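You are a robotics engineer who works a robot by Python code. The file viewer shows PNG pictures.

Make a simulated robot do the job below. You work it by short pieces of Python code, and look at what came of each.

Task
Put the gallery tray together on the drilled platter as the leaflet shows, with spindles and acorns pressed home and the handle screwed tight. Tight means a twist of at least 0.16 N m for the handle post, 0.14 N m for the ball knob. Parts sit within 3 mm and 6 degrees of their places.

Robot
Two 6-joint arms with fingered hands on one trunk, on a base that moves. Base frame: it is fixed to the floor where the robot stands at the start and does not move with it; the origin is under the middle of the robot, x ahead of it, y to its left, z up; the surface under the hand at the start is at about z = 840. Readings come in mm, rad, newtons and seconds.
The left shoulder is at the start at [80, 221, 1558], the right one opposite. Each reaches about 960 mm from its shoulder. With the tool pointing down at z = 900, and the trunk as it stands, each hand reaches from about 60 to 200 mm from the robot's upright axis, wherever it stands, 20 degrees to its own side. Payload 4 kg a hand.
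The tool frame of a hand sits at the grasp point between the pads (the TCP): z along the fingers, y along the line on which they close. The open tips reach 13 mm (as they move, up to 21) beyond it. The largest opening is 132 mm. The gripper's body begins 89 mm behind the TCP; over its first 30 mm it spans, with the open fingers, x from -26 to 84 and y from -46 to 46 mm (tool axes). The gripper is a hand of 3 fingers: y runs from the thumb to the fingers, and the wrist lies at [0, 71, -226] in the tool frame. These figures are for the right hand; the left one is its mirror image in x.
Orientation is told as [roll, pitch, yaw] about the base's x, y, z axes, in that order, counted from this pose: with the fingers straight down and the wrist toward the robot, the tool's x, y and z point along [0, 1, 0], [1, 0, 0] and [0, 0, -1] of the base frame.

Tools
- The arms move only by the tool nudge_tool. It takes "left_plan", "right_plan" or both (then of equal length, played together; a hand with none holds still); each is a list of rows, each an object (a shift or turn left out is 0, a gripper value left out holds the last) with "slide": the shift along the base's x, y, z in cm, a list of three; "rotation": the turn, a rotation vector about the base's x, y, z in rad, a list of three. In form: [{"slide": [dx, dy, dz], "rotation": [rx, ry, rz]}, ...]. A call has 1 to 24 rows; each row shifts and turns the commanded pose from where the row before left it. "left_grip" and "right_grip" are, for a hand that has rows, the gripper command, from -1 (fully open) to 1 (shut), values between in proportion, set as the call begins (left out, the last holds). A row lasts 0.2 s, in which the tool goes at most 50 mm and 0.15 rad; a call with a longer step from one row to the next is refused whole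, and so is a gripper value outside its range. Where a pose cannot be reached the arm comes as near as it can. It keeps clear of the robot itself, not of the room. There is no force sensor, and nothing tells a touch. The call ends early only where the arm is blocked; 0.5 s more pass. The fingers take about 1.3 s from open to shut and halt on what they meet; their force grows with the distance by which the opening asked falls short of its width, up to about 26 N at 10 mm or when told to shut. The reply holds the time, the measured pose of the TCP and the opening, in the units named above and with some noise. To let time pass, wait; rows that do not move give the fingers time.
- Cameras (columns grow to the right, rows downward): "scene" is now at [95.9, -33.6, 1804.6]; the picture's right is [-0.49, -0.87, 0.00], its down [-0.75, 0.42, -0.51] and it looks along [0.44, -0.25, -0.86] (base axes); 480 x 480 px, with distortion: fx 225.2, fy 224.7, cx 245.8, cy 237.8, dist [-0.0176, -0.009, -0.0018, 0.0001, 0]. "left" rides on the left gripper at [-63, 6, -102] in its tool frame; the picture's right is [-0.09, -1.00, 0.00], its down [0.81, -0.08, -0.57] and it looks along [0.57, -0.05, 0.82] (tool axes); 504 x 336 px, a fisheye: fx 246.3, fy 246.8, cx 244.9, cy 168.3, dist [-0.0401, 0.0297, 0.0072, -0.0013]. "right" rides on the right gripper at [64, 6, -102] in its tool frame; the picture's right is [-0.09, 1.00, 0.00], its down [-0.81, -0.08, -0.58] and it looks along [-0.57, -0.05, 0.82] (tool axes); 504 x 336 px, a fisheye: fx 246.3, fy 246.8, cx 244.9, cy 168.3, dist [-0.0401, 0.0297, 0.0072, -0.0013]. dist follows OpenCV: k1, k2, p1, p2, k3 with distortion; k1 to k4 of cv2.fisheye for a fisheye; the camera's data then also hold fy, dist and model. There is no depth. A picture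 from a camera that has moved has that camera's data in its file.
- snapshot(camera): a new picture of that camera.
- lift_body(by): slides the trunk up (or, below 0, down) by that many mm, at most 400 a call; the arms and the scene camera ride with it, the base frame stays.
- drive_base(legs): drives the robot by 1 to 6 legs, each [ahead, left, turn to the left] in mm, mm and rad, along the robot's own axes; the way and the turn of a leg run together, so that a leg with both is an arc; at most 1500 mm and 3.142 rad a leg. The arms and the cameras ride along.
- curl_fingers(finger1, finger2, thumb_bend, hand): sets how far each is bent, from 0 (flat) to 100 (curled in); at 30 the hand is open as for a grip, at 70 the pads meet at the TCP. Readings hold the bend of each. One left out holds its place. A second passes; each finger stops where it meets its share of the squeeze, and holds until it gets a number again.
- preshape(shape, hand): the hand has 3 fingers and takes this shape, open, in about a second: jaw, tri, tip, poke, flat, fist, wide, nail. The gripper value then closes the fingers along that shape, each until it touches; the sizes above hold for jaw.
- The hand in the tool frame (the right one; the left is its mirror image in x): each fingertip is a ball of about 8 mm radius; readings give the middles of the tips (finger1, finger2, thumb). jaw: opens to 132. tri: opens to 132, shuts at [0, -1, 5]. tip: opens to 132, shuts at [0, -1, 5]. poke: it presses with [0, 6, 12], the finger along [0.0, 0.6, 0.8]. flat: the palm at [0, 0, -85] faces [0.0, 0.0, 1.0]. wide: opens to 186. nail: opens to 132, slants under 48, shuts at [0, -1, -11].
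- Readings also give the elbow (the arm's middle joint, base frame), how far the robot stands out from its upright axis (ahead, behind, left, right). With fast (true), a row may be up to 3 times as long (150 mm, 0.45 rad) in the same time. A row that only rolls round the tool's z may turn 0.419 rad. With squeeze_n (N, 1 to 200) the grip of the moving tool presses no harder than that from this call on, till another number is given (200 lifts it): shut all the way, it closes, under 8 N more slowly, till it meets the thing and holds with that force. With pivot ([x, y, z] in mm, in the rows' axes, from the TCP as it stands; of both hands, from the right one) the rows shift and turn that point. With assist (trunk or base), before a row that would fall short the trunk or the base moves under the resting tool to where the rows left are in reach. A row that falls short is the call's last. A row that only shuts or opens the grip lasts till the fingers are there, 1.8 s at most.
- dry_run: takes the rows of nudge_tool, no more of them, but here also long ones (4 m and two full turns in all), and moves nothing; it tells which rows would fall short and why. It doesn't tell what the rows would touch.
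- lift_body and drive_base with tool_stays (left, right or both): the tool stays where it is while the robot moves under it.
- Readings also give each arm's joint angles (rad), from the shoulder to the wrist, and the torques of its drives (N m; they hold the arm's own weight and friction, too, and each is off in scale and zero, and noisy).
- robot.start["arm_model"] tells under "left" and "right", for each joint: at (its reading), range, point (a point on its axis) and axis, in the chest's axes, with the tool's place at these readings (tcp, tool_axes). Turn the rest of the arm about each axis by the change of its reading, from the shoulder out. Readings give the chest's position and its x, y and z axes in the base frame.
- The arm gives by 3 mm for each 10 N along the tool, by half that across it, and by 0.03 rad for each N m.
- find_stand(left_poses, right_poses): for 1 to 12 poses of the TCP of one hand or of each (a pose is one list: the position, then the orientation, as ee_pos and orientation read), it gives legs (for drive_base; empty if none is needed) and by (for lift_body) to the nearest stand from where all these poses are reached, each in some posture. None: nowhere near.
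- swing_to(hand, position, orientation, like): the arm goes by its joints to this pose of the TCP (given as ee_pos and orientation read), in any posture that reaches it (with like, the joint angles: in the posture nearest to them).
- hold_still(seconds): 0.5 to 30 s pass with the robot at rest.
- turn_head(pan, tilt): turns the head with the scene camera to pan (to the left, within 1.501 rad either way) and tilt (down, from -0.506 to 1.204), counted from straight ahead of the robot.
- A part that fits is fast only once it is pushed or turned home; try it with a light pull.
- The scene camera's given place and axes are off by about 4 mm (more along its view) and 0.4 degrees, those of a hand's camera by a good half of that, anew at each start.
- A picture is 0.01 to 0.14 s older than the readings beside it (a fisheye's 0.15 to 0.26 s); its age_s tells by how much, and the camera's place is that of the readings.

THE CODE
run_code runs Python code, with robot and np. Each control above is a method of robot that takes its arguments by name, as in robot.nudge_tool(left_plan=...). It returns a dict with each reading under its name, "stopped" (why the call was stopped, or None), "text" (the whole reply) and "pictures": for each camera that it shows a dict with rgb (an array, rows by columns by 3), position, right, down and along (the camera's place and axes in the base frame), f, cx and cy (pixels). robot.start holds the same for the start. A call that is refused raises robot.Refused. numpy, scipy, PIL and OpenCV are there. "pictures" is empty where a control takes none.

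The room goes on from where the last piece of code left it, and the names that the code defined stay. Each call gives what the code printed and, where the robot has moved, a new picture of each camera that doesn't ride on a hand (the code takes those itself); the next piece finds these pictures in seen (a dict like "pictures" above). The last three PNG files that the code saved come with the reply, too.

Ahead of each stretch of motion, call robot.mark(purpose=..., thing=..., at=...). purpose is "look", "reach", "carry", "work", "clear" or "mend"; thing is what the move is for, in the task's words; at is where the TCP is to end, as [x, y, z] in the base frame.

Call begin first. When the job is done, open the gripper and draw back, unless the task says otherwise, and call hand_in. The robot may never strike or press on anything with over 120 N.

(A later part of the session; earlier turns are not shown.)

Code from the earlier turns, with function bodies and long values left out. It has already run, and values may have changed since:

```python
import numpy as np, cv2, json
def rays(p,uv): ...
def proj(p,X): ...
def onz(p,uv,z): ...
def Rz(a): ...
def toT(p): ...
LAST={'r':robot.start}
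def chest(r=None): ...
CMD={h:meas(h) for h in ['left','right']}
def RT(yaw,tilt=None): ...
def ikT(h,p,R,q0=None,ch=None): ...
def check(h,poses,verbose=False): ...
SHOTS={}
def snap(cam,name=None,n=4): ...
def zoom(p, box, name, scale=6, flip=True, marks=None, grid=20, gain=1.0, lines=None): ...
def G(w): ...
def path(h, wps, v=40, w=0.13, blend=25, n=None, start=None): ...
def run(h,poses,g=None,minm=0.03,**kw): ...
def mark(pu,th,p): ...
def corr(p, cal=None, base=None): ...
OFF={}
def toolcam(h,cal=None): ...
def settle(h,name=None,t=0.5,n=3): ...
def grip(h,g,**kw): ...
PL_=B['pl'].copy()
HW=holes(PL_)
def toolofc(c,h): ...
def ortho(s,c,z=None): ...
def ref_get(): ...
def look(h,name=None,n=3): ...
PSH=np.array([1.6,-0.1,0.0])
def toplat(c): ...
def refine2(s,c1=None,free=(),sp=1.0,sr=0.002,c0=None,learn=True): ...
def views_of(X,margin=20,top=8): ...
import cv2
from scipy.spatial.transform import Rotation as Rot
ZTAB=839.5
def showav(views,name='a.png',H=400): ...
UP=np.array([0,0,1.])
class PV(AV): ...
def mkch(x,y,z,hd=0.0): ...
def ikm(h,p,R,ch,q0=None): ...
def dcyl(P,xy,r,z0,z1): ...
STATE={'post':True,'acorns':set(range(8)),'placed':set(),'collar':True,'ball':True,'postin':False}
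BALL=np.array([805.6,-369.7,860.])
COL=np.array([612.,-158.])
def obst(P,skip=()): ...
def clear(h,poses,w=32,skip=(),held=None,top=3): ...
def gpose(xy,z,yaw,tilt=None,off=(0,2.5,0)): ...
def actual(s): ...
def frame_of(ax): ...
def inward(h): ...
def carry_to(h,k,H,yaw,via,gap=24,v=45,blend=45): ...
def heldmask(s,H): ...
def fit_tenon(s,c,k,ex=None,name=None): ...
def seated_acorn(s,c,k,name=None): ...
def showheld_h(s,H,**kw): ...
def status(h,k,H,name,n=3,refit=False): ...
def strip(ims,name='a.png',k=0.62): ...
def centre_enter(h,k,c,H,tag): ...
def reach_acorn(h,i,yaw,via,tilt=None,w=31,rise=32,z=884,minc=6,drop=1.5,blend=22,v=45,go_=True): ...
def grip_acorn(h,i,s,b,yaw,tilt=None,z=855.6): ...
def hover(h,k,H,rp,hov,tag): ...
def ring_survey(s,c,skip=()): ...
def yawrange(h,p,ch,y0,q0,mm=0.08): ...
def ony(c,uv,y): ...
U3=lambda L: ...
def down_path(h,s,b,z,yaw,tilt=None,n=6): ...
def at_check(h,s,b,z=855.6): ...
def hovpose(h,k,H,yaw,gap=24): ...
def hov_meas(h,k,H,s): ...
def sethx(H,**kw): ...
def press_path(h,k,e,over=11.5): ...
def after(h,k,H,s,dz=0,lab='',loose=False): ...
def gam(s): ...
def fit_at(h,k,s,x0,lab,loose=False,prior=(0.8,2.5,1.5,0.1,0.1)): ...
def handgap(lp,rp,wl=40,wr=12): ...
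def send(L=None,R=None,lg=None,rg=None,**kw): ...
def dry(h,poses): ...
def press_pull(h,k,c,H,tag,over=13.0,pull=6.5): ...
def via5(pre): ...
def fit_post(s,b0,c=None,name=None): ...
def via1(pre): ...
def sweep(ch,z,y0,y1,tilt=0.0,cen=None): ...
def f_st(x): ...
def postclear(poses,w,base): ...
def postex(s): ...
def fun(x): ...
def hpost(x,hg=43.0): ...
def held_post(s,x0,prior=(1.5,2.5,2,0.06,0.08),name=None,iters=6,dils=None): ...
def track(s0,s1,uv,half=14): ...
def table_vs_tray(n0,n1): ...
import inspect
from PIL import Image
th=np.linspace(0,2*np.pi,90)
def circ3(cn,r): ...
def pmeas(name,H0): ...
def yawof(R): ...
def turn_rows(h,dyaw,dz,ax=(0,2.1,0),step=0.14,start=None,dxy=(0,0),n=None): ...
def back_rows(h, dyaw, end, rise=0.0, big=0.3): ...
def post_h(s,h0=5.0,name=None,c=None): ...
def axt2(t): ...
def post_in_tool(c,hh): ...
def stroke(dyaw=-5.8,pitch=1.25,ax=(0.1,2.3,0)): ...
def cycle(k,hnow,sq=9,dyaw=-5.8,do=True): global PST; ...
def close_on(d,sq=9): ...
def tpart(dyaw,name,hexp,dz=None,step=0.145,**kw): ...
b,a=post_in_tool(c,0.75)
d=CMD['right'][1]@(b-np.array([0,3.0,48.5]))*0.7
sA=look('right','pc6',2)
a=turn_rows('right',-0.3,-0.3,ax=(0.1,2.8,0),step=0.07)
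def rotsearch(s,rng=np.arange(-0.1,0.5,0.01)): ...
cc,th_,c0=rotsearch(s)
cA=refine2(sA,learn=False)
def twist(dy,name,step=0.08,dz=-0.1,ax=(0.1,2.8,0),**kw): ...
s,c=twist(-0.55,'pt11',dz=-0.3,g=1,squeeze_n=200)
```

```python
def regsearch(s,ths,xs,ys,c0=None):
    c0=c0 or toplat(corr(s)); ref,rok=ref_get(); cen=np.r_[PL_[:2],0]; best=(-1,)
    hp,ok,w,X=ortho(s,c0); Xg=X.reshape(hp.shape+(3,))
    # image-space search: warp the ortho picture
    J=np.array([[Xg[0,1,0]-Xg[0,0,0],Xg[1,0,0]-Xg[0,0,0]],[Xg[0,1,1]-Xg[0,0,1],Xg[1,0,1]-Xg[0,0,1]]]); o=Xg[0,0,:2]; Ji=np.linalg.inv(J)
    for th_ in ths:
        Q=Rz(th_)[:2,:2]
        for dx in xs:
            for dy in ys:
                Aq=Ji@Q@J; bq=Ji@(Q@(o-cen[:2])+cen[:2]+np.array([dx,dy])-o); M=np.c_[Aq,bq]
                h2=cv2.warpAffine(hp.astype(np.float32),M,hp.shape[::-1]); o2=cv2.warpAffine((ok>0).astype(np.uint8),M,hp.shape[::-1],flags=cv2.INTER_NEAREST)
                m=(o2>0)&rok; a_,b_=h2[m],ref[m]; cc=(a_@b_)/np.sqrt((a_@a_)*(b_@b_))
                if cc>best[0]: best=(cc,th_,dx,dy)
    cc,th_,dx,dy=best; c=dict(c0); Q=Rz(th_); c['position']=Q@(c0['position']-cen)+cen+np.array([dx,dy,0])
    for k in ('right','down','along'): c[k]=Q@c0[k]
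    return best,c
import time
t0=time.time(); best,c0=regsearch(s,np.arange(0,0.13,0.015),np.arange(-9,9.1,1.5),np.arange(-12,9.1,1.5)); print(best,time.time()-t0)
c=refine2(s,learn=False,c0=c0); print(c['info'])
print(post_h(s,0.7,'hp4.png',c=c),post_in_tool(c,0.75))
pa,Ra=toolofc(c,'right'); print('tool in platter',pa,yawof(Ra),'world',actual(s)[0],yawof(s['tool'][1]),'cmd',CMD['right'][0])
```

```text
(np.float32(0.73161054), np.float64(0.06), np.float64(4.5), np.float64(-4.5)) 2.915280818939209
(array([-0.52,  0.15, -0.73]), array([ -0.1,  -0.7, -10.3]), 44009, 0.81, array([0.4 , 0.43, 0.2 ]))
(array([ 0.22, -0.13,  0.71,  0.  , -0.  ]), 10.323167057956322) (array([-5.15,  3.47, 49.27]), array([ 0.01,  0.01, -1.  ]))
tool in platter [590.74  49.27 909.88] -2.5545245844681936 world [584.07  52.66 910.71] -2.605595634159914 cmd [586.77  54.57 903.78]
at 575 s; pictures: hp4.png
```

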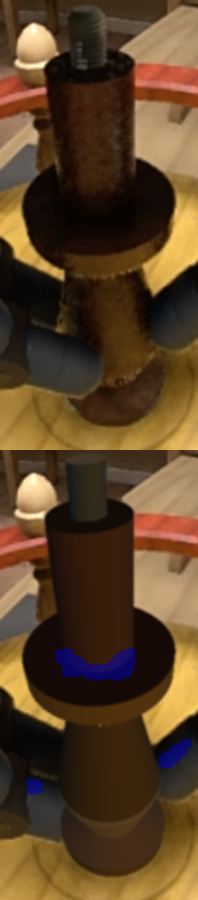

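```python
STATE['postin']=True
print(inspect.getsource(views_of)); print(COL, BALL)
V=views_of(np.r_[COL[:2],845.0]); print(V[:12] if isinstance(V,list) else V)
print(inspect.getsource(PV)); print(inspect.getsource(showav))
```

```text
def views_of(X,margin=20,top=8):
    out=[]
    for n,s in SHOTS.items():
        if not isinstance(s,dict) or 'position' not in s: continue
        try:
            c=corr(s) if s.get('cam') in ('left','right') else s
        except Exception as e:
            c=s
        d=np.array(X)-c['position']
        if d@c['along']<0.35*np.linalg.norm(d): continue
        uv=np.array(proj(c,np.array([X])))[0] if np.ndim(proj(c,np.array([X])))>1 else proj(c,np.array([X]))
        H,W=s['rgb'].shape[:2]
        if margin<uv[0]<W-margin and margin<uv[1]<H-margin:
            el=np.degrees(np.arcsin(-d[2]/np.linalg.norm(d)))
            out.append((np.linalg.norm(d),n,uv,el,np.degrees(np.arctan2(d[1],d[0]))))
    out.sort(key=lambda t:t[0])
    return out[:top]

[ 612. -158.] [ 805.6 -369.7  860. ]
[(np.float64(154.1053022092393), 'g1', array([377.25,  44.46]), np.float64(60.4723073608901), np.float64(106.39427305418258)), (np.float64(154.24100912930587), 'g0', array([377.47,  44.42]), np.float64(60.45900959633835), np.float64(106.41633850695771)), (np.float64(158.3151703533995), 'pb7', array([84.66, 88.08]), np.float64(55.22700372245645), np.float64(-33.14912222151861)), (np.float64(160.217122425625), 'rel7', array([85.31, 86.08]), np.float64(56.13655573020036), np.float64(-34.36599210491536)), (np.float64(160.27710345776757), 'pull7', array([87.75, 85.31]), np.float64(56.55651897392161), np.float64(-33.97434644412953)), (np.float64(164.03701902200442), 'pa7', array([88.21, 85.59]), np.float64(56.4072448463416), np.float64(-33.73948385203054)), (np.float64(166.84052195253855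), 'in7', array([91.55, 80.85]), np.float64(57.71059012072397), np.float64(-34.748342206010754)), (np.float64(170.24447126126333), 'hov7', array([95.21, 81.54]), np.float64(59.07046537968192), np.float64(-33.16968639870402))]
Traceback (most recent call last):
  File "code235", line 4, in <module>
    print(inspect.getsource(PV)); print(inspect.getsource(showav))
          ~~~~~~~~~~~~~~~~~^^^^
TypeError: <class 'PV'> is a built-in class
at 575 s; pictures: none, as the robot has not moved
```

```python
V=views_of(np.r_[COL[:2],845.0],margin=30,top=60)
print([(n,int(d),int(el),int(az)) for d,n,uv,el,az in V])
names=['g1','pb7','ahov3','pback','apre6']
ims=[]
for n in names:
    s_=SHOTS[n]; uv=np.array(proj(corr(s_),np.array([np.r_[COL[:2],845.0]]))).ravel()
    ims.append(zoom(s_,(uv[0]-45,uv[1]-45,uv[0]+45,uv[1]+45),None,scale=3,grid=0).resize((270,270)))
o=Image.new('RGB',(270*len(ims),270))
for i,im in enumerate(ims): o.paste(im,(270*i,0))
o.save('z.png')
```

```text
[('g1', 154, 60, 106), ('g0', 154, 60, 106), ('pb7', 158, 55, -33), ('rel7', 160, 56, -34), ('pull7', 160, 56, -33), ('pa7', 164, 56, -33), ('in7', 166, 57, -34), ('hov7', 170, 59, -33), ('cen7', 173, 58, -34), ('aat6', 176, 38, 9), ('agrip6', 179, 38, 9), ('grip2', 185, 46, 99), ('apre6', 195, 44, 9), ('pre2', 200, 50, 100), ('h2b', 205, 61, 109), ('h2', 205, 61, 109), ('apb3', 214, 63, -33), ('rel6', 216, 37, -30), ('pull6', 217, 37, -30), ('apull3', 218, 64, -35), ('ain3', 219, 64, -34), ('apullb3', 219, 64, -35), ('at4', 220, 37, 96), ('pa6', 220, 38, -30), ('grip4', 221, 37, 97), ('in6', 223, 39, -30), ('cen6', 225, 40, -30), ('acen3', 227, 65, -35), ('hov6', 228, 41, -30), ('pre4', 234, 41, 97), ('h1', 244, 68, 108), ('ahov3', 245, 69, -37), ('apb2', 260, 48, -29), ('ain2', 265, 48, -30), ('apull2',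 265, 48, -30), ('pre6', 271, 35, 95), ('acen2', 272, 49, -30), ('rv0', 273, 62, -7), ('view0', 273, 62, -7), ('pc6', 281, 35, -97), ('pb6', 281, 36, -97), ('ahov2', 288, 52, -30), ('pt7', 290, 34, -96), ('aat7', 316, 19, 61), ('agrip7', 316, 19, 61), ('alift7', 320, 21, 61), ('pt6', 321, 30, -80), ('pt1', 323, 31, -80), ('apre7', 325, 24, 60), ('apd0', 389, 29, -96), ('apc0', 390, 29, -95), ('apullb0', 395, 30, -96), ('rh0', 396, 30, -82), ('aneut0', 398, 28, -96), ('apb0', 398, 28, -95), ('aback0', 398, 28, -95), ('are0', 399, 29, -94), ('ain0', 399, 28, -96), ('apull0', 400, 29, -95), ('aregrip0', 401, 29, -94)]
at 575 s; pictures: z.png
```

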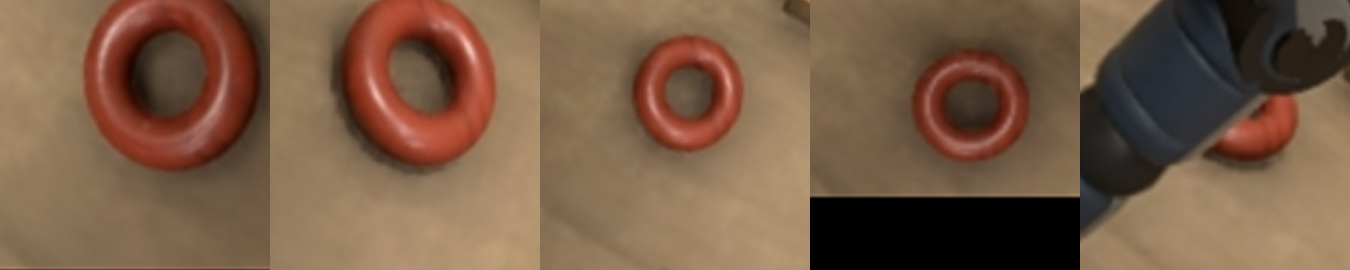

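```python
from scipy.optimize import least_squares
def red_edges(s,c,X,rad=26,ex=None):
    im=cv2.GaussianBlur(s.get('rgbf',s['rgb']).astype(np.float32),(0,0),0.5)
    uv=np.array(proj(c,circ3(X,rad))); u0,v0=np.maximum(uv.min(0)-6,0).astype(int); u1,v1=np.minimum(uv.max(0)+6,[503,335]).astype(int)
    sub=im[v0:v1+1,u0:u1+1]; red=(sub[...,0]-sub[...,1])/(sub[...,0]+sub[...,1]+20)
    K=4; big=cv2.resize(red,None,fx=K,fy=K,interpolation=cv2.INTER_CUBIC)
    hi=np.percentile(red,93); lo=np.percentile(red,30); m=(big>(hi+lo)/2-0.02).astype(np.uint8)
    m=cv2.morphologyEx(m,cv2.MORPH_OPEN,np.ones((3,3),np.uint8))
    cs,_=cv2.findContours(m,cv2.RETR_LIST,cv2.CHAIN_APPROX_NONE)
    pts=np.vstack([c_[:,0,:] for c_ in cs if len(c_)>60]).astype(float)
    ok=(pts[:,0]>2)&(pts[:,1]>2)&(pts[:,0]<m.shape[1]-3)&(pts[:,1]<m.shape[0]-3); pts=pts[ok]
    pts=(pts+0.5)/K-0.5+[u0,v0]
    if ex is not None: pts=pts[~ex[np.round(pts[:,1]).astype(int),np.round(pts[:,0]).astype(int)]]
    return pts[::3]
def tor_d(c,D,cen,ax,Rm):
    F=frame_of(ax); a=np.linspace(0,2*np.pi,181)[:-1]; C=cen+np.c_[Rm*np.cos(a),Rm*np.sin(a),0*a]@F.T-c['position']
    t=D@C.T; d2=(C**2).sum(1)[None]-t**2; return np.sqrt(np.maximum(d2.min(1),0))
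def urays(c,uv):
    D=np.array(rays(c,uv)); return D/np.linalg.norm(D,axis=1)[:,None]
res=[]
for n in ['g1','pb7','rel7','hov7','h2','apb3','ahov3','h1','rel6','view0','pback','ain2']:
    s_=SHOTS[n]; c_=corr(s_); X=np.r_[COL[:2],845.0]
    try: pts=red_edges(s_,c_,X,rad=30)
    except Exception as e: print(n,e); continue
    D=urays(c_,pts)
    f=lambda x: tor_d(c_,D,np.array([x[0],x[1],ZTAB+x[3]]),UP,x[2])-x[3]
    o=least_squares(f,[X[0],X[1],13.5,5.5],loss='soft_l1',f_scale=1.0); o=least_squares(f,o.x,loss='cauchy',f_scale=0.3)
    print(n,o.x.round(2),len(pts),np.median(np.abs(o.fun)).round(2)); res.append(o.x)
print(np.median(res,0))
```

```text
g1 [ 626.57 -158.75   13.93    5.35] 467 0.12
pb7 [ 627.3  -162.61   19.64    3.  ] 344 1.31
rel7 [ 623.12 -162.     19.18    5.01] 346 1.84
hov7 [ 625.88 -161.12   19.48    3.03] 327 1.47
h2 [ 627.64 -160.27   13.7     5.3 ] 334 0.16
apb3 [ 619.95 -157.84   19.39    4.97] 228 1.41
ahov3 [ 620.46 -157.53   19.26    4.98] 205 1.52
h1 [ 619.36 -160.24   19.33    5.26] 245 1.64
rel6 [ 619.52 -153.77   21.94    5.07] 187 0.41
view0 [ 618.98 -159.88   19.8     5.15] 176 1.37
pback [ 619.88 -161.17   19.47    5.52] 207 1.62
ain2 [ 619.32 -153.24   20.69    5.17] 169 0.94
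[ 620.21 -160.06   19.43    5.11]
at 575 s; pictures: none, as the robot has not moved
```

```python
res=[]
for n in ['g1','pb7','rel7','hov7','h2','apb3','ahov3','h1','rel6','view0','pback','ain2']:
    s_=SHOTS[n]; c_=corr(s_); X=np.r_[627,-159.5,845.0]
    pts=red_edges(s_,c_,X,rad=22)
    D=urays(c_,pts)
    f=lambda x: tor_d(c_,D,np.array([x[0],x[1],ZTAB+x[3]]),UP,x[2])-x[3]
    o=least_squares(f,[X[0],X[1],13.8,5.3],loss='soft_l1',f_scale=1.0); o=least_squares(f,o.x,loss='cauchy',f_scale=0.3)
    print(n,o.x.round(2),len(pts),np.median(np.abs(o.fun)).round(2)); res.append(o.x)
print(np.median(res,0))
```

```text
g1 [ 626.56 -158.73   13.94    5.29] 489 0.12
pb7 [ 626.39 -158.34   14.01    5.27] 352 0.09
rel7 [ 626.12 -157.14   14.01    5.31] 353 0.1
hov7 [ 625.58 -157.14   13.94    5.29] 335 0.1
h2 [ 627.63 -160.25   13.71    5.22] 351 0.17
apb3 [ 625.72 -157.82   13.91    5.38] 227 0.09
ahov3 [ 626.1  -156.78   13.86    5.45] 204 0.1
h1 [ 624.81 -162.33   13.89    5.36] 309 0.16
rel6 [ 626.63 -157.51   13.83    5.32] 186 0.11
view0 [ 625.07 -158.71   13.86    5.43] 176 0.12
pback [ 625.09 -158.06   13.84    5.6 ] 238 0.13
ain2 [ 625.37 -156.65   13.74    5.38] 168 0.1
[ 625.91 -157.94   13.87    5.34]
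at 575 s; pictures: none, as the robot has not moved
```

```python
COL=np.array([626.0,-158.0]); CR,Cr=13.9,5.25
print(STATE)
V=views_of(BALL,margin=25,top=14)
print([(n,int(d),int(el),int(az)) for d,n,uv,el,az in V])
ims=[]
for d_,n,uv,el,az in V[:12]:
    s_=SHOTS[n]; ims.append(zoom(s_,(uv[0]-35,uv[1]-35,uv[0]+35,uv[1]+35),None,scale=4,grid=0).resize((280,280)))
o=Image.new('RGB',(280*4,280*3))
for i,im in enumerate(ims): o.paste(im,(280*(i%4),280*(i//4)))
o.save('z.png')
```

```text
{'post': False, 'acorns': set(), 'placed': {0, 1, 2, 3, 4, 5, 6, 7}, 'collar': True, 'ball': True, 'postin': True}
[('at7', 169, 43, 5), ('grip7', 169, 43, 5), ('grip5', 174, 42, -17), ('at5', 174, 42, -17), ('apre3', 180, 41, -81), ('pre7', 185, 47, 6), ('pre5', 186, 47, -17), ('at3', 191, 38, -35), ('grip3', 192, 39, -35), ('pre3', 204, 42, -36), ('grip6', 207, 33, 4), ('at6', 207, 33, 4), ('grip4', 211, 34, -12), ('at4', 213, 33, -12)]
at 575 s; pictures: z.png
```

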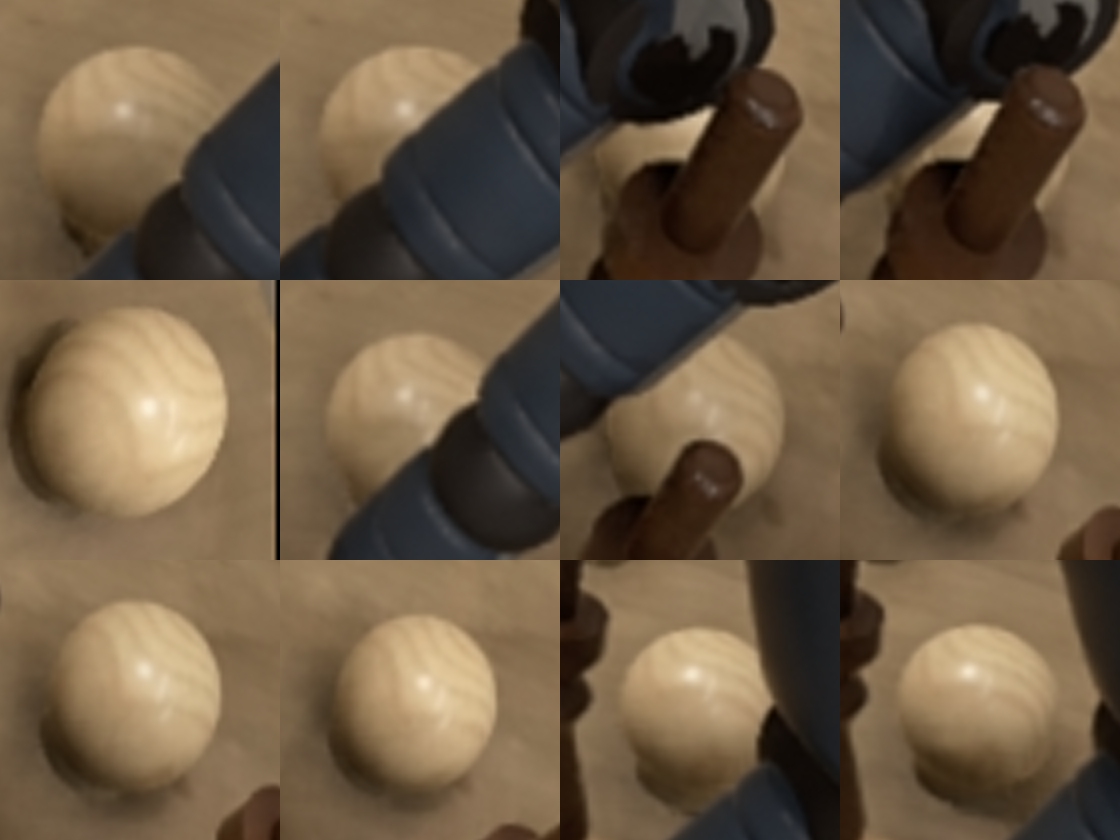

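```python
PSH[:]=[6.68,-3.47,0.05]; CEN=np.array([578.2,54.6])
def RX(y,t): return RT(y)@Rot.from_rotvec([t,0,0]).as_matrix()
print('wrist offset for tilt +0.4',RX(0,0.4)@np.array([0,71,-226]),'thumb dz',(RX(0,0.4)@np.array([0,-26,0]))[2])
print('wrist offset for tilt -0.4',RX(0,-0.4)@np.array([0,71,-226]),'thumb dz',(RX(0,-0.4)@np.array([0,-26,0]))[2])
print(LAST['r']['robot x, y, heading'],chest())
q_neg=np.array([-0.38,0.1,0.,1.36,-0.32,-0.83,-2.63])
def srange(ch,z,t,mm=0.06):
    out=[]; qq=q_neg.copy()
    for y in np.arange(3.6,-3.2,-0.2):
        m,q2=ikm('right',[CEN[0],CEN[1],z],RX(y,t),ch,qq); out.append((y,m))
        if m>-0.5: qq=q2
    return out
for t in (-0.45,-0.35,-0.25,0.25):
    o=srange(mkch(61,115,1585),1002,t); print(t,' '.join('%.2f'%m for y,m in o))
```

```text
wrist offset for tilt +0.4 [153.4    0.   180.51] thumb dz 10.124876900024912
wrist offset for tilt -0.4 [-22.61   0.   235.81] thumb dz -10.124876900024912
[111.2, 62.6, -0.555] (array([  60.53,  113.82, 1585.7 ]), array([[ 1.  , -0.02,  0.  ],
       [ 0.02,  1.  , -0.  ],
       [-0.  ,  0.  ,  1.  ]]))
-0.45 -0.24 -0.05 0.13 0.32 0.51 0.50 0.46 0.41 0.36 0.30 0.24 0.19 0.14 0.10 0.06 0.04 0.03 0.04 0.05 0.08 0.12 0.16 0.22 0.27 0.33 0.38 0.43 0.48 0.52 0.42 0.23 0.04 -0.15 -0.33
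-0.35 -0.25 -0.05 0.15 0.35 0.54 0.54 0.48 0.42 0.35 0.28 0.21 0.14 0.08 0.03 -0.01 -0.04 -0.05 -0.05 -0.03 0.00 0.05 0.11 0.17 0.24 0.31 0.38 0.45 0.51 0.56 0.45 0.25 0.05 -0.15 -0.35
-0.25 -0.26 -0.04 0.17 0.38 0.58 0.57 0.50 0.42 0.34 0.26 0.17 0.09 0.02 -0.04 -0.08 -0.12 -0.13 -0.13 -0.10 -0.06 -0.01 0.06 0.13 0.21 0.30 0.38 0.46 0.54 0.61 0.48 0.28 0.07 -0.15 -0.36
0.25 -0.36 0.04 0.41 0.70 0.91 0.74 0.57 0.42 0.27 0.14 0.03 -0.07 -0.15 -0.20 -0.24 -0.25 -0.25 -0.25 -0.25 -0.22 -0.18 -0.11 -0.02 0.08 0.21 0.34 0.49 0.65 0.82 0.82 0.57 0.24 -0.15 -0.55
at 575 s; pictures: none, as the robot has not moved
```

```python
print({k:v for k,v in LAST['r'].items() if 'stands' in k or 'out' in k})
def evalstand(ch,t):
    sh=ch[0]+ch[1]@np.array([76,-221,0]); az=np.arctan2(CEN[1]-sh[1],CEN[0]-sh[0]); azb=np.arctan2(BALL[1]-sh[1],BALL[0]-sh[0])
    qq=q_neg.copy(); ms=[]
    for y in az+np.arange(2.7,-2.75,-0.45):
        m,q2=ikm('right',[CEN[0],CEN[1],1003],RX(y,t),ch,qq); ms.append(m)
        if m>-0.5: qq=q2
    mb=[ikm('right',[BALL[0],BALL[1],863],RX(azb+dy,t),ch,q_neg)[0] for dy in (2.7,2.3,1.9)]
    return round(min(ms),2),np.round(mb,2),int(np.hypot(*(CEN-sh[:2]))),int(np.hypot(*(BALL[:2]-sh[:2])))
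for x_,y_ in ((62,-100),(62,-200),(120,-150),(120,-230),(170,-175),(170,-250),(200,-200),(200,-280)):
    for z_ in (1585,1500):
        print((x_,y_,z_),[evalstand(mkch(x_,y_,z_),t) for t in (0,-0.3)])
```

```text
{'stands out': [583.0, 290.0, 344.0, 312.0]}
(62, -100, 1585) [(np.float64(-0.85), array([0.13, 0.13, 0.3 ]), 578, 669), (np.float64(0.09), array([0.13, 0.13, 0.16]), 578, 669)]
(62, -100, 1500) [(np.float64(-0.2), array([0.23, 0.2 , 0.4 ]), 578, 669), (np.float64(-0.16), array([0.21, 0.19, 0.24]), 578, 669)]
(62, -200, 1585) [(np.float64(-0.45), array([0.13, 0.13, 0.27]), 648, 669), (np.float64(-0.1), array([0.13, 0.13, 0.14]), 648, 669)]
(62, -200, 1500) [(np.float64(-0.11), array([0.13, 0.17, 0.37]), 648, 669), (np.float64(0.06), array([0.13, 0.13, 0.21]), 648, 669)]
(120, -150, 1585) [(np.float64(-0.01), array([0.13, 0.19, 0.42]), 572, 609), (np.float64(0.07), array([0.13, 0.13, 0.22]), 572, 609)]
(120, -150, 1500) [(np.float64(-0.23), array([0.58, 0.66, 0.18]), 572, 609), (np.float64(-0.18), array([0.22, 0.19, 0.35]), 572, 609)]
(120, -230, 1585) [(np.float64(-0.01), array([0.13, 0.16, 0.39]), 633, 614), (np.float64(-0.08), array([0.13, 0.13, 0.2 ]), 633, 614)]
(120, -230, 1500) [(np.float64(-0.82), array([ 0.59,  0.6 , -0.09]), 633, 614), (np.float64(-0.01), array([0.15, 0.15, 0.31]), 633, 614)]
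(170, -175, 1585) [(np.float64(0.13), array([ 0.61,  0.38, -0.04]), 559, 560), (np.float64(0.04), array([0.13, 0.13, 0.32]), 559, 560)]
(170, -175, 1500) [(np.float64(-0.29), array([0.53, 0.93, 0.71]), 559, 560), (np.float64(-0.2), array([0.38, 0.77, 0.75]), 559, 560)]
(170, -250, 1585) [(np.float64(-0.63), array([ 0.53,  0.35, -0.08]), 621, 568), (np.float64(0.28), array([0.13, 0.13, 0.29]), 621, 568)]
(170, -250, 1500) [(np.float64(0.03), array([0.54, 0.95, 0.73]), 621, 568), (np.float64(-0.05), array([0.38, 0.7 , 0.7 ]), 621, 568)]
(200, -200, 1585) [(np.float64(-0.92), array([0.71, 0.69, 0.42]), 563, 532), (np.float64(0.05), array([0.18, 0.19, 0.21]), 563, 532)]
(200, -200, 1500) [(np.float64(-0.27), array([0.51, 0.89, 0.66]), 563, 532), (np.float64(-0.2), array([0.36, 0.78, 0.68]), 563, 532)]
(200, -280, 1585) [(np.float64(-0.02), array([0.73, 0.58, 0.14]), 632, 545), (np.float64(0.09), array([0.13, 0.13, 0.34]), 632, 545)]
(200, -280, 1500) [(np.float64(-0.83), array([0.52, 0.91, 0.68]), 632, 545), (np.float64(-0.01), array([0.37, 0.79, 0.71]), 632, 545)]
at 575 s; pictures: none, as the robot has not moved
```

```python
am=robot.start['arm_model']['right']
for k in am: print(k,np.round(np.array(am[k],float),2).tolist())
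```

```text
at [0.0, 0.68, 0.0, 0.65, 0.0, -2.02, 0.0]
range [[-1.87, 1.87], [-1.15, 2.16], [0.0, 0.0], [0.03, 2.57], [-2.86, 2.86], [-2.01, 2.01], [-3.0, 3.0]]
point [[74.0, -220.8, 104.0], [74.4, -220.8, 0.4], [145.2, -220.8, -87.1], [339.7, -220.8, -267.3], [437.0, -220.8, -330.1], [663.0, -220.8, -385.3], [618.3, -220.8, -439.2]]
axis [[0.0, 0.0, -1.0], [0.0, -1.0, 0.0], [0.0, 0.0, 0.0], [0.0, -1.0, 0.0], [0.97, 0.0, -0.24], [0.0, -1.0, 0.0], [-0.64, -0.0, -0.77]]
slides [0.0, 0.0, 0.0, 0.0, 0.0, 0.0, 0.0]
tcp [593.6, -220.8, -611.3]
tool_axes [[0.0, 1.0, -0.0], [1.0, 0.0, 0.01], [0.01, -0.0, -1.0]]
at 575 s; pictures: none, as the robot has not moved
```

```python
SEEDS=[np.array([-0.38,0.1,0.,1.36,-0.32,-0.83,-2.63]),np.array([-0.45,0.38,0.,0.96,-0.6,-1.69,-1.06]),np.array([-0.32,0.55,0.,0.69,0.03,-1.93,0.03]),np.array([-0.19,0.35,0.,1.,0.63,-1.64,1.12]),np.array([-0.29,0.09,0.,1.36,0.22,-0.79,2.6])]
def iks(p,R,ch,q0):
    qq,e,m=ikT('right',np.array(p,float),R,q0=q0,ch=ch)
    return (m if e<2e-3 else -1),qq
def seed_for(rel): return SEEDS[int(np.clip(round((2.8-rel)/1.4),0,4))]
def evalstand(ch,t,zp=1003):
    sh=ch[0]+ch[1]@np.array([74,-221,0]); az=np.arctan2(CEN[1]-sh[1],CEN[0]-sh[0]); azb=np.arctan2(BALL[1]-sh[1],BALL[0]-sh[0])
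    ms=[iks([CEN[0],CEN[1],zp],RX(az+rel,t),ch,seed_for(rel)+[-(az-0.35),0,0,0,0,0,0])[0] for rel in (2.7,1.4,0,-1.4,-2.7)]
    mb=[iks([BALL[0],BALL[1],863],RX(azb+rel,t),ch,seed_for(rel)+[-(azb-0.35),0,0,0,0,0,0])[0] for rel in (2.7,2.3)]
    return float(round(min(ms),2)),np.round(mb,2).tolist()
for x_,y_ in ((62,114),(62,-100),(62,-200),(120,-150),(120,-230),(170,-100),(170,-175),(170,-250),(200,-200),(200,-280)):
    for z_ in (1585,1520):
        sh=np.array([x_+74,y_-221]); print((x_,y_,z_),int(np.hypot(*(CEN-sh))),int(np.hypot(*(BALL[:2]-sh))),[evalstand(mkch(x_,y_,z_),t) for t in (0,-0.2,-0.35)])
```

```text
(62, 114, 1585) 470 719 [(-0.27, [-1, -1]), (-0.17, [-1, -1]), (-0.06, [-1, -1])]
(62, 114, 1520) 470 719 [(-0.46, [-1, -1]), (-0.35, [-1, -1]), (-0.24, [-1, -1])]
(62, -100, 1585) 580 671 [(-1.0, [-1, -1]), (0.08, [-1, -1]), (0.11, [-1, -1])]
(62, -100, 1520) 580 671 [(-0.11, [-1, -1]), (-0.14, [-1, -1]), (-0.08, [-1, -1])]
(62, -200, 1585) 649 671 [(-1.0, [-1, -1]), (-1.0, [-1, -1]), (-1.0, [-1, -1])]
(62, -200, 1520) 649 671 [(-1.0, [-1, -1]), (-1.0, [-1, -1]), (0.12, [-1, -1])]
(120, -150, 1585) 573 611 [(-1.0, [-1, -1]), (0.05, [-1, -1]), (0.1, [-1, -1])]
(120, -150, 1520) 573 611 [(-0.16, [0.64, 0.49]), (-0.16, [-1, -1]), (-0.1, [-1, -1])]
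(120, -230, 1585) 635 616 [(-1.0, [-1, -1]), (-1.0, [-1, -1]), (-1.0, [-1, -1])]
(120, -230, 1520) 635 616 [(-1.0, [0.64, 0.4]), (0.12, [-1, -1]), (0.06, [-1, -1])]
(170, -100, 1585) 502 563 [(-0.19, [0.6, 0.35]), (-0.12, [-1, -1]), (-0.02, [-1, -1])]
(170, -100, 1520) 502 563 [(-0.39, [0.57, 0.9]), (-0.31, [0.44, 0.75]), (-0.21, [0.38, 0.54])]
(170, -175, 1585) 561 562 [(-1.0, [0.61, 0.38]), (0.01, [-1, -1]), (0.07, [-1, -1])]
(170, -175, 1520) 561 562 [(-0.22, [0.57, 0.9]), (-0.19, [0.44, 0.77]), (-0.12, [0.38, 0.56])]
(170, -250, 1585) 622 570 [(-1.0, [0.53, -1.0]), (-1.0, [-1, -1]), (0.22, [-1, -1])]
(170, -250, 1520) 622 570 [(-1.0, [0.58, 0.85]), (0.02, [0.45, 0.7]), (0.02, [0.39, 0.44])]
(200, -200, 1585) 564 534 [(-1.0, [0.71, 0.69]), (0.02, [0.53, 0.51]), (0.08, [-1, -1])]
(200, -200, 1520) 564 534 [(-0.2, [0.55, 0.94]), (-0.19, [0.42, 0.87]), (-0.11, [0.36, 0.78])]
(200, -280, 1585) 633 547 [(-1.0, [0.73, 0.57]), (-1.0, [0.41, 0.23]), (-1.0, [-1, -1])]
(200, -280, 1520) 633 547 [(-1.0, [0.56, 0.96]), (0.1, [0.43, 0.87]), (0.06, [0.37, 0.7])]
at 575 s; pictures: none, as the robot has not moved
```

```python
sc=snap('scene','sc_p') if 'name' in inspect.signature(snap).parameters else snap('scene')
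zoom(sc,(170,240,380,380),'z.png',scale=6,flip=False,gain=1.6)
print([n for n,s_ in SHOTS.items() if isinstance(s_,dict) and s_.get('cam')=='scene'])
```

```text
['scene1', 'scene2', 'scene3', 'scene4', 'sc_p']
at 575 s; pictures: z.png
```

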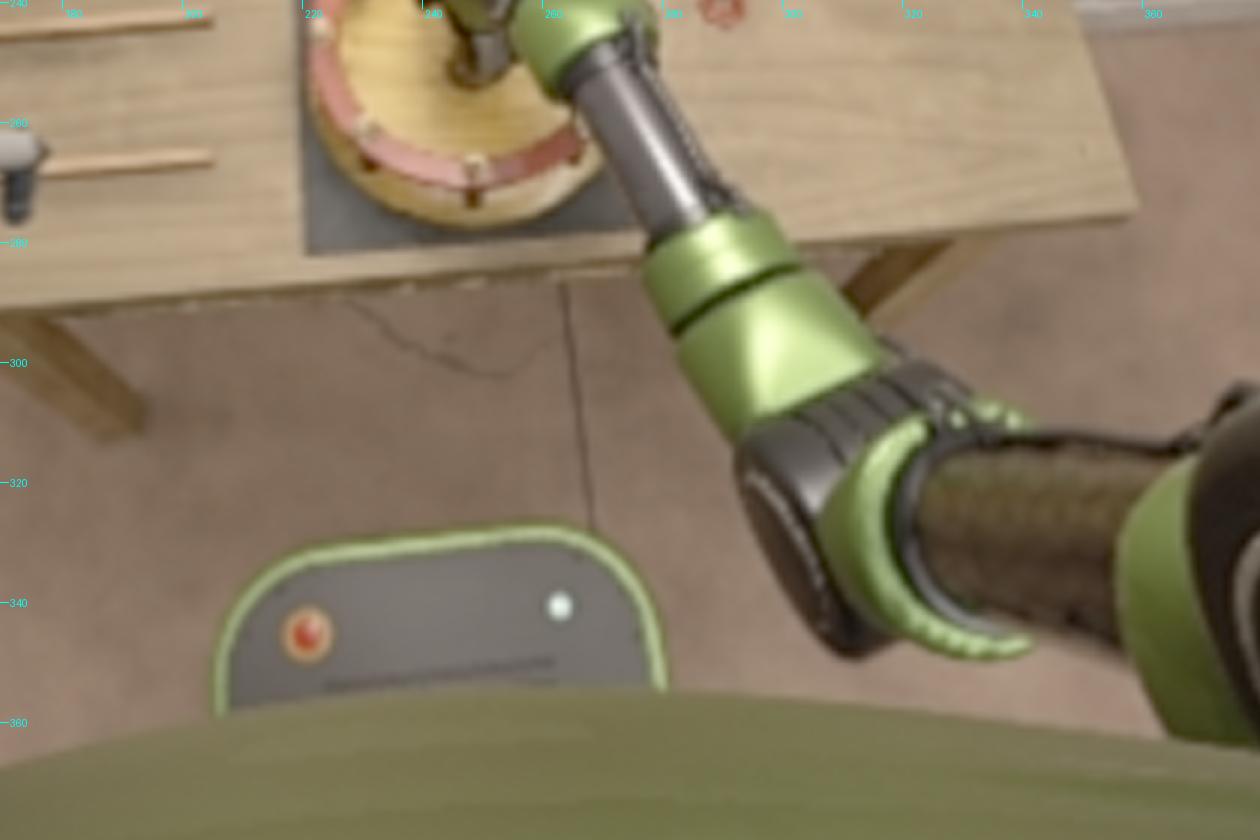

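```python
print('table corner',onz(sc,np.array([[359,275.]]),839.5))
print('left leg foot',onz(sc,np.array([[186,313.],[193.5,311.5],[193.5,307]]),0))
for z_ in (150,200,250,300): print(z_,'base',onz(sc,np.array([[240,328.5],[205,352.],[280.5,350]]),z_).round(0).tolist())
s1=SHOTS['sc_p']
for uv in ([327,280],[334,279],[322,279.5],[313,292],[320,292],[310,287]):
    d=rays(sc,np.array([uv],float))[0]; o=sc['position']
    print(uv,[(o+d*(xx-o[0])/d[0]).round(0).tolist() for xx in (450,500)])
print('robot T',toT([LAST['r']['robot x, y, heading'][0],LAST['r']['robot x, y, heading'][1],0]))
```

```text
table corner [[ 410.99 -437.63  839.5 ]]
left leg foot [[469.09 545.49   0.  ]
 [474.74 487.05   0.  ]
 [509.36 487.     0.  ]]
150 base [[301.0, 134.0, 150.0], [177.0, 380.0, 150.0], [137.0, -124.0, 150.0]]
200 base [[296.0, 133.0, 200.0], [176.0, 372.0, 200.0], [138.0, -117.0, 200.0]]
250 base [[292.0, 132.0, 250.0], [175.0, 364.0, 250.0], [138.0, -110.0, 250.0]]
300 base [[288.0, 131.0, 300.0], [175.0, 356.0, 300.0], [139.0, -103.0, 300.0]]
[327, 280] [[450.0, -358.0, 656.0], [500.0, -437.0, 458.0]]
[334, 279] [[450.0, -395.0, 662.0], [500.0, -480.0, 464.0]]
[322, 279.5] [[450.0, -324.0, 678.0], [500.0, -398.0, 483.0]]
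[313, 292] [[450.0, -355.0, 387.0], [500.0, -434.0, 142.0]]
[320, 292] [[450.0, -409.0, 363.0], [500.0, -496.0, 114.0]]
[310, 287] [[450.0, -297.0, 536.0], [500.0, -366.0, 316.0]]
robot T [ 59.27 113.01   0.  ]
at 575 s; pictures: none, as the robot has not moved
```

```python
_obst0=obst
def obst(P,skip=()):
    o=_obst0(P,skip)
    for k in range(8):
        w_=CEN+(Rz(-PSH[2])@np.r_[HW[k][:2]-PL_[:2],0])[:2]
        if 't%d'%k in o: o['t%d'%k]=dcyl(P,w_,9.4,920,952)
    if 'postin' in o:
        o['postin']=np.minimum.reduce([dcyl(P,CEN,18.7,830,868),dcyl(P,CEN,15.0,830,915),dcyl(P,CEN,11,830,945),dcyl(P,CEN,15.8,943,949),dcyl(P,CEN,7.3,900,979),dcyl(P,CEN,3.1,900,989)]+([] if STATE['collar'] else [dcyl(P,CEN,19.2,949,959.5)])+([] if STATE['ball'] else [np.linalg.norm(P-np.r_[CEN,999.5],axis=1)-18]))
    return o
pa_=actual(s)[0]; CMD['right']=(pa_.copy(),CMD['right'][1]); OFF['right']=(np.zeros(3),np.zeros(3)) if isinstance(OFF['right'],tuple) else OFF['right']
print(OFF['right'],CMD['right'][0])
YC=-2.35
pre=gpose(COL,880,YC,off=(0,2.0,0))
p0,R_=CMD['right']
ctr=np.r_[CEN,0]-R_@np.array([0,1.0,0]); 
wps=[(np.r_[ctr[:2],p0[2]+25],R_),(np.r_[ctr[:2],1022],RT(-2.5)),(np.array([600,-45,1022.]),RT(-2.45)),(np.array([624,-152,975.]),RT(YC)),pre]
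rows=[(p0+[0,0,0.8],R_),(p0+[0,0,2.0],R_)]+path('right',wps,v=36,blend=22,start=(p0+[0,0,2.0],R_))
print(len(rows),check('right',rows)[:2])
def dens(rows,k=4):
    out=[]
    for (a,Ra),(b,Rb) in zip([CMD['right']]+rows[:-1],rows):
        rv=Rot.from_matrix(Rb@Ra.T).as_rotvec()
        for t in np.arange(1,k+1)/k: out.append((a+(b-a)*t,Rot.from_rotvec(rv*t).as_matrix()@Ra))
    return out
print(clear('right',dens(rows)[8:],58,top=5))
for p_,R__ in rows: print(p_.round(0),end=' ')
print(dry('right',rows))
```

```text
(array([0., 0., 0.]), array([0., 0., 0.])) [584.07  52.66 910.71]
16 (np.float64(0.157), np.float64(0.0))
[('postin', 11.1, 0), ('collar', 21.3, 55), ('t1', 26.9, 0), ('ring', 27.6, 0), ('t5', 27.7, 3)]
[584.  53. 912.] [584.  53. 913.] [583.  53. 920.] [580.  55. 941.] [579.  55. 975.] [ 579.   53. 1011.] [ 586.   22. 1022.] [ 593.  -13. 1022.] [ 601.  -48. 1019.] [ 608.  -80. 1006.] [ 615. -113.  992.] [ 622. -144.  976.] [ 625. -154.  943.] [ 626. -155.  909.] [ 627. -156.  887.] [ 627. -157.  880.] True
at 575 s; pictures: scene
```

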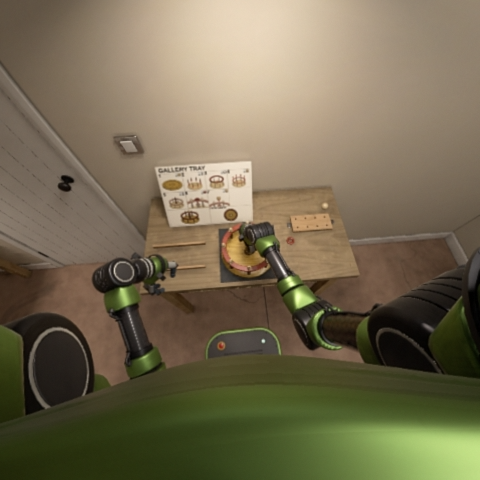

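```python
p1=p0+[0,0,2.0]
up=[(p0+[0,0,0.8],R_),(p1,R_)]+path('right',[(np.r_[ctr[:2],p0[2]+25],R_),(np.r_[ctr[:2],1015],RT(-2.5))],v=36,blend=15,start=(p1,R_))
mark('clear','handle post',up[-1][0])
run('right',up,g=G(60),squeeze_n=200)
sU=look('right','pup',2)
rows=path('right',[(np.array([600,-45,1018.]),RT(-2.45)),(np.array([624,-152,975.]),RT(YC)),pre],v=38,blend=25)
print(clear('right',dens(rows),60,top=3))
mark('reach','collar',pre[0])
run('right',rows)
s=settle('right','cpre',0.5,3)
def fit_collar(s,c,X0,free_z=False,ex=None,name=None,ax0=UP,free_ax=False):
    pts=red_edges(s,c,X0,rad=22,ex=ex); D=urays(c,pts); F=frame_of(ax0)
    def geo(x):
        a=ax0+F[:,0]*x[3]+F[:,1]*x[4]; return np.array(x[:3]),a/np.linalg.norm(a)
    def f(x):
        cen,a=geo(x); return np.r_[tor_d(c,D,cen,a,CR)-x[5],(x[2]-X0[2])*(0.02 if free_z else 3),np.array(x[3:5])*(2 if free_ax else 300),(x[5]-5.3)*3]
    o=least_squares(f,np.r_[X0,0,0,5.3],loss='soft_l1',f_scale=1.0); o=least_squares(f,o.x,loss='cauchy',f_scale=0.3)
    cen,a=geo(o.x)
    if name:
        Fa=frame_of(a); ring=lambda r_: cen+np.c_[r_*np.cos(th),r_*np.sin(th),0*th]@Fa.T
        uv=np.array(proj(c,ring(30))); zoom(s,(uv[:,0].min(),uv[:,1].min(),uv[:,0].max(),uv[:,1].max()),name,scale=6,marks=pts[::2],lines=[proj(c,ring(CR))],grid=0)
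    return cen,a,o.x[5],float(np.median(np.abs(o.fun))),len(pts)
c=corr(s); X0=np.r_[COL,ZTAB+5.25]
print(fit_collar(s,c,X0,name='z.png')); print(fit_collar(s,c,X0,free_z=True))
print(actual(s)[0],CMD['right'][0],OFF['right'])
Image.fromarray(np.vstack([sU['rgb'],s['rgb']]).astype(np.uint8)).resize((756,1008),Image.LANCZOS).save('p.png')
```

```text
[('collar', 21.9, 43), ('postin', 31.0, 5), ('t7', 45.0, 19)]
(array([ 625.76, -158.94,  844.85]), array([ 0.01, -0.02,  1.  ]), np.float64(5.28511030251618), 0.13206504382783102, 471)
(array([ 625.97, -159.19,  845.61]), array([ 0., -0.,  1.]), np.float64(5.246322535174684), 0.13665962616090077, 471)
[ 625.38 -155.95  876.21] [ 627.41 -156.58  880.  ] (array([-2.29,  0.48, -3.39]), array([ 0.  , -0.  , -0.02]))
at 581 s; pictures: scene, z.png, p.png
```

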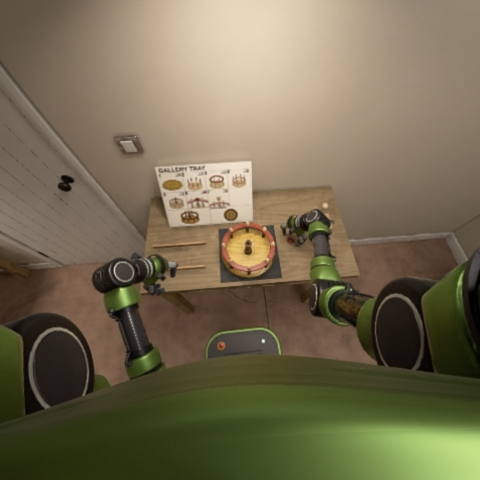

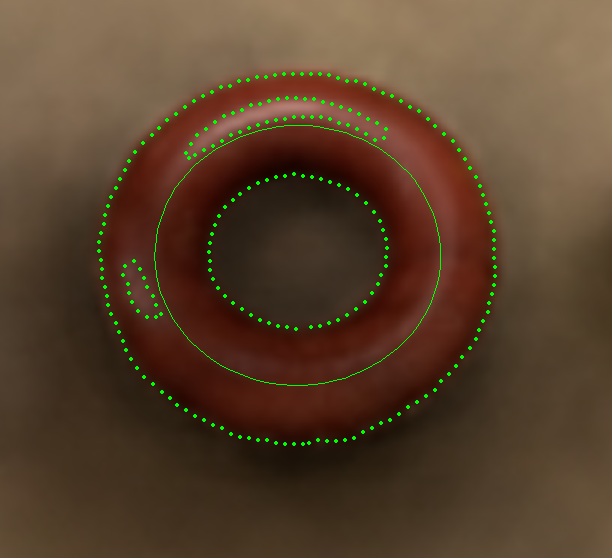

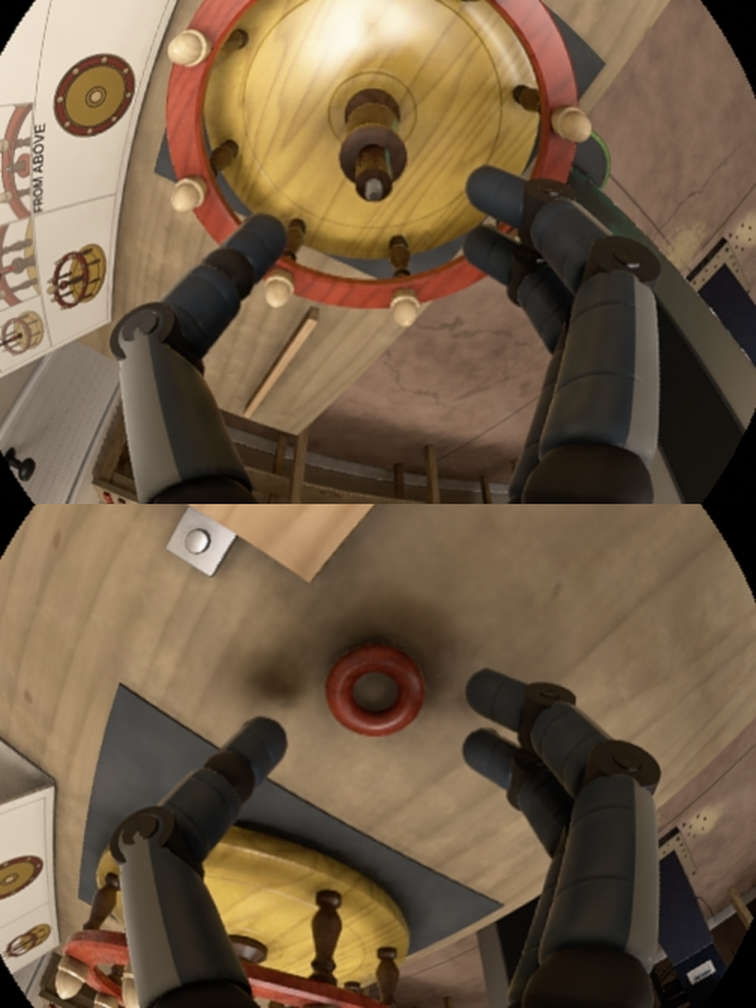

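```python
cen,_,_,_,_=fit_collar(s,c,X0); cen2,*_=fit_collar(s,c,X0,free_z=True); cen=(cen+cen2)/2
pa,Ra=toolofc(c,'right'); print('collar in tool',Ra.T@(cen-pa),'up in tool',Ra.T@UP, 'meas R up',s['tR'].T@UP)
Rd=RT(YC); pd=cen-Rd@np.array([0,2.0,8.3])
pc,Rc=CMD['right']; tg=(pc+(pd-pa),(Rd@Ra.T)@Rc); print(pd,tg[0]-pc,Rot.from_matrix(Rd@Ra.T).as_rotvec())
mark('reach','collar',pd)
run('right',path('right',[tg],v=10),g=G(54))
s=settle('right','cat',0.5,3); c=corr(s)
cen,_,_,rm,_=fit_collar(s,c,X0,free_z=True,name='z.png'); cenb,*_=fit_collar(s,c,X0)
pa,Ra=toolofc(c,'right'); print('collar in tool',Ra.T@(cen-pa),Ra.T@(cenb-pa),'up',Ra.T@UP,pa,s['tp'],s['tips'].round(1).tolist(),rm)
Image.fromarray(s['rgb'].astype(np.uint8)).resize((1008,672),Image.LANCZOS).save('p.png')
```

```text
collar in tool [ 2.65  1.61 31.37] up in tool [-0. -0. -1.] meas R up [ 0. -0. -1.]
[ 627.27 -157.64  853.53] [  2.16  -1.55 -23.08] [-0.    0.    0.02]
collar in tool [ 1.39  3.3  11.1 ] [ 1.64  3.34 10.65] up [-0. -0. -1.] [ 626.79 -156.66  855.22] [ 627.67 -155.45  855.5 ] [[12.6, 35.7, 4.8], [-12.5, 34.8, 4.7], [0.2, -36.0, 3.7]] 0.24614133070969535
at 583 s; pictures: scene, z.png, p.png
```

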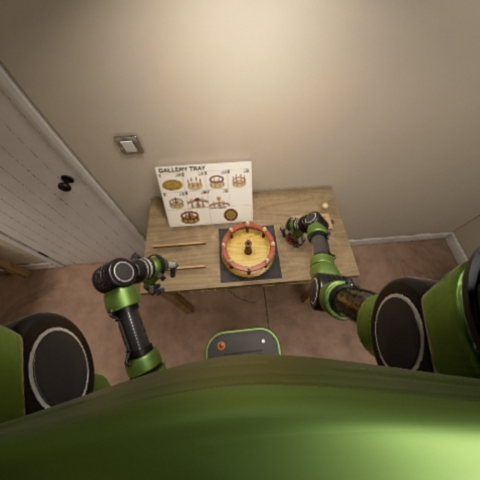

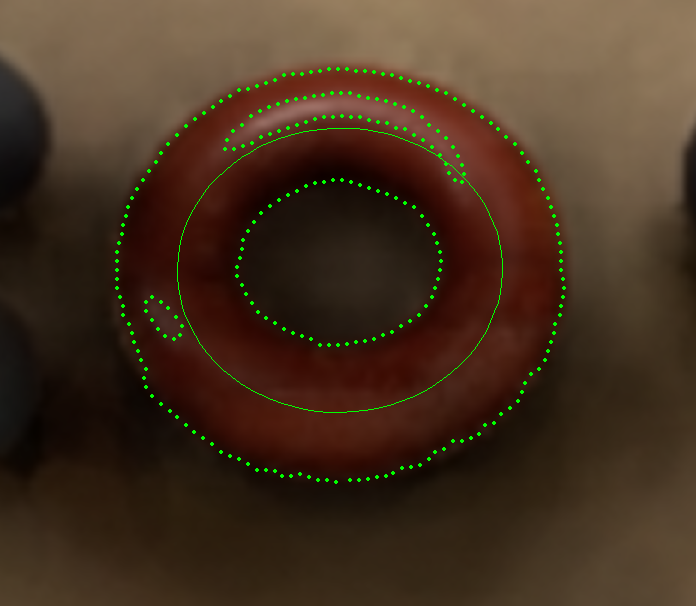

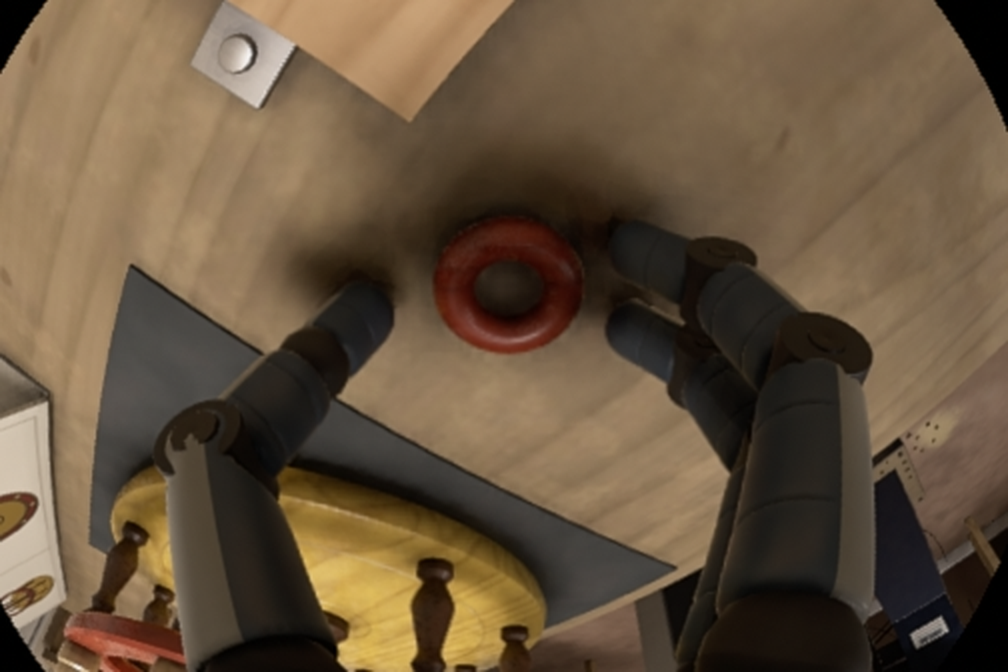

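```python
d=CMD['right'][1]@np.array([1.2,1.3,2.5]); p0,R_=CMD['right']
run('right',[(p0+d*0.6,R_),(p0+d,R_)],g=G(48))
grip('right',1,squeeze_n=7.5)
s=look('right','cgrip',2); print(s['w'],s['tips'].round(1).tolist(),actual(s)[0])
mark('carry','collar',np.r_[CEN,1005])
p0,R_=CMD['right']
run('right',[(p0+[0,0,z_],R_) for z_ in (3,10,20,28,32)])
s=settle('right','clift',0.5,3)
tc=toolcam('right')
def held_collar(s,X0=(0,1.5,8.0),name='z.png'):
    return fit_collar(s,tc,np.array(X0,float),free_z=True,name=name,ax0=np.array([0,0,-1.0]),free_ax=True)
print(held_collar(s),s['w'],s['tips'].round(1).tolist())
Image.fromarray(s['rgb'].astype(np.uint8)).resize((1008,672),Image.LANCZOS).save('p.png')
```

```text
30.9 [[12.3, 24.6, 5.6], [-12.0, 25.1, 5.5], [0.6, -25.3, 5.1]] [ 628.23 -157.9   855.13]
(array([0.1 , 3.07, 8.22]), array([ 0.02,  0.02, -1.  ]), np.float64(4.821036081549106), 0.17371872956675238, 516) 32.0 [[12.4, 23.2, 5.2], [-12.7, 24.3, 5.2], [-0.3, -23.9, 3.8]]
at 587 s; pictures: scene, z.png, p.png
```

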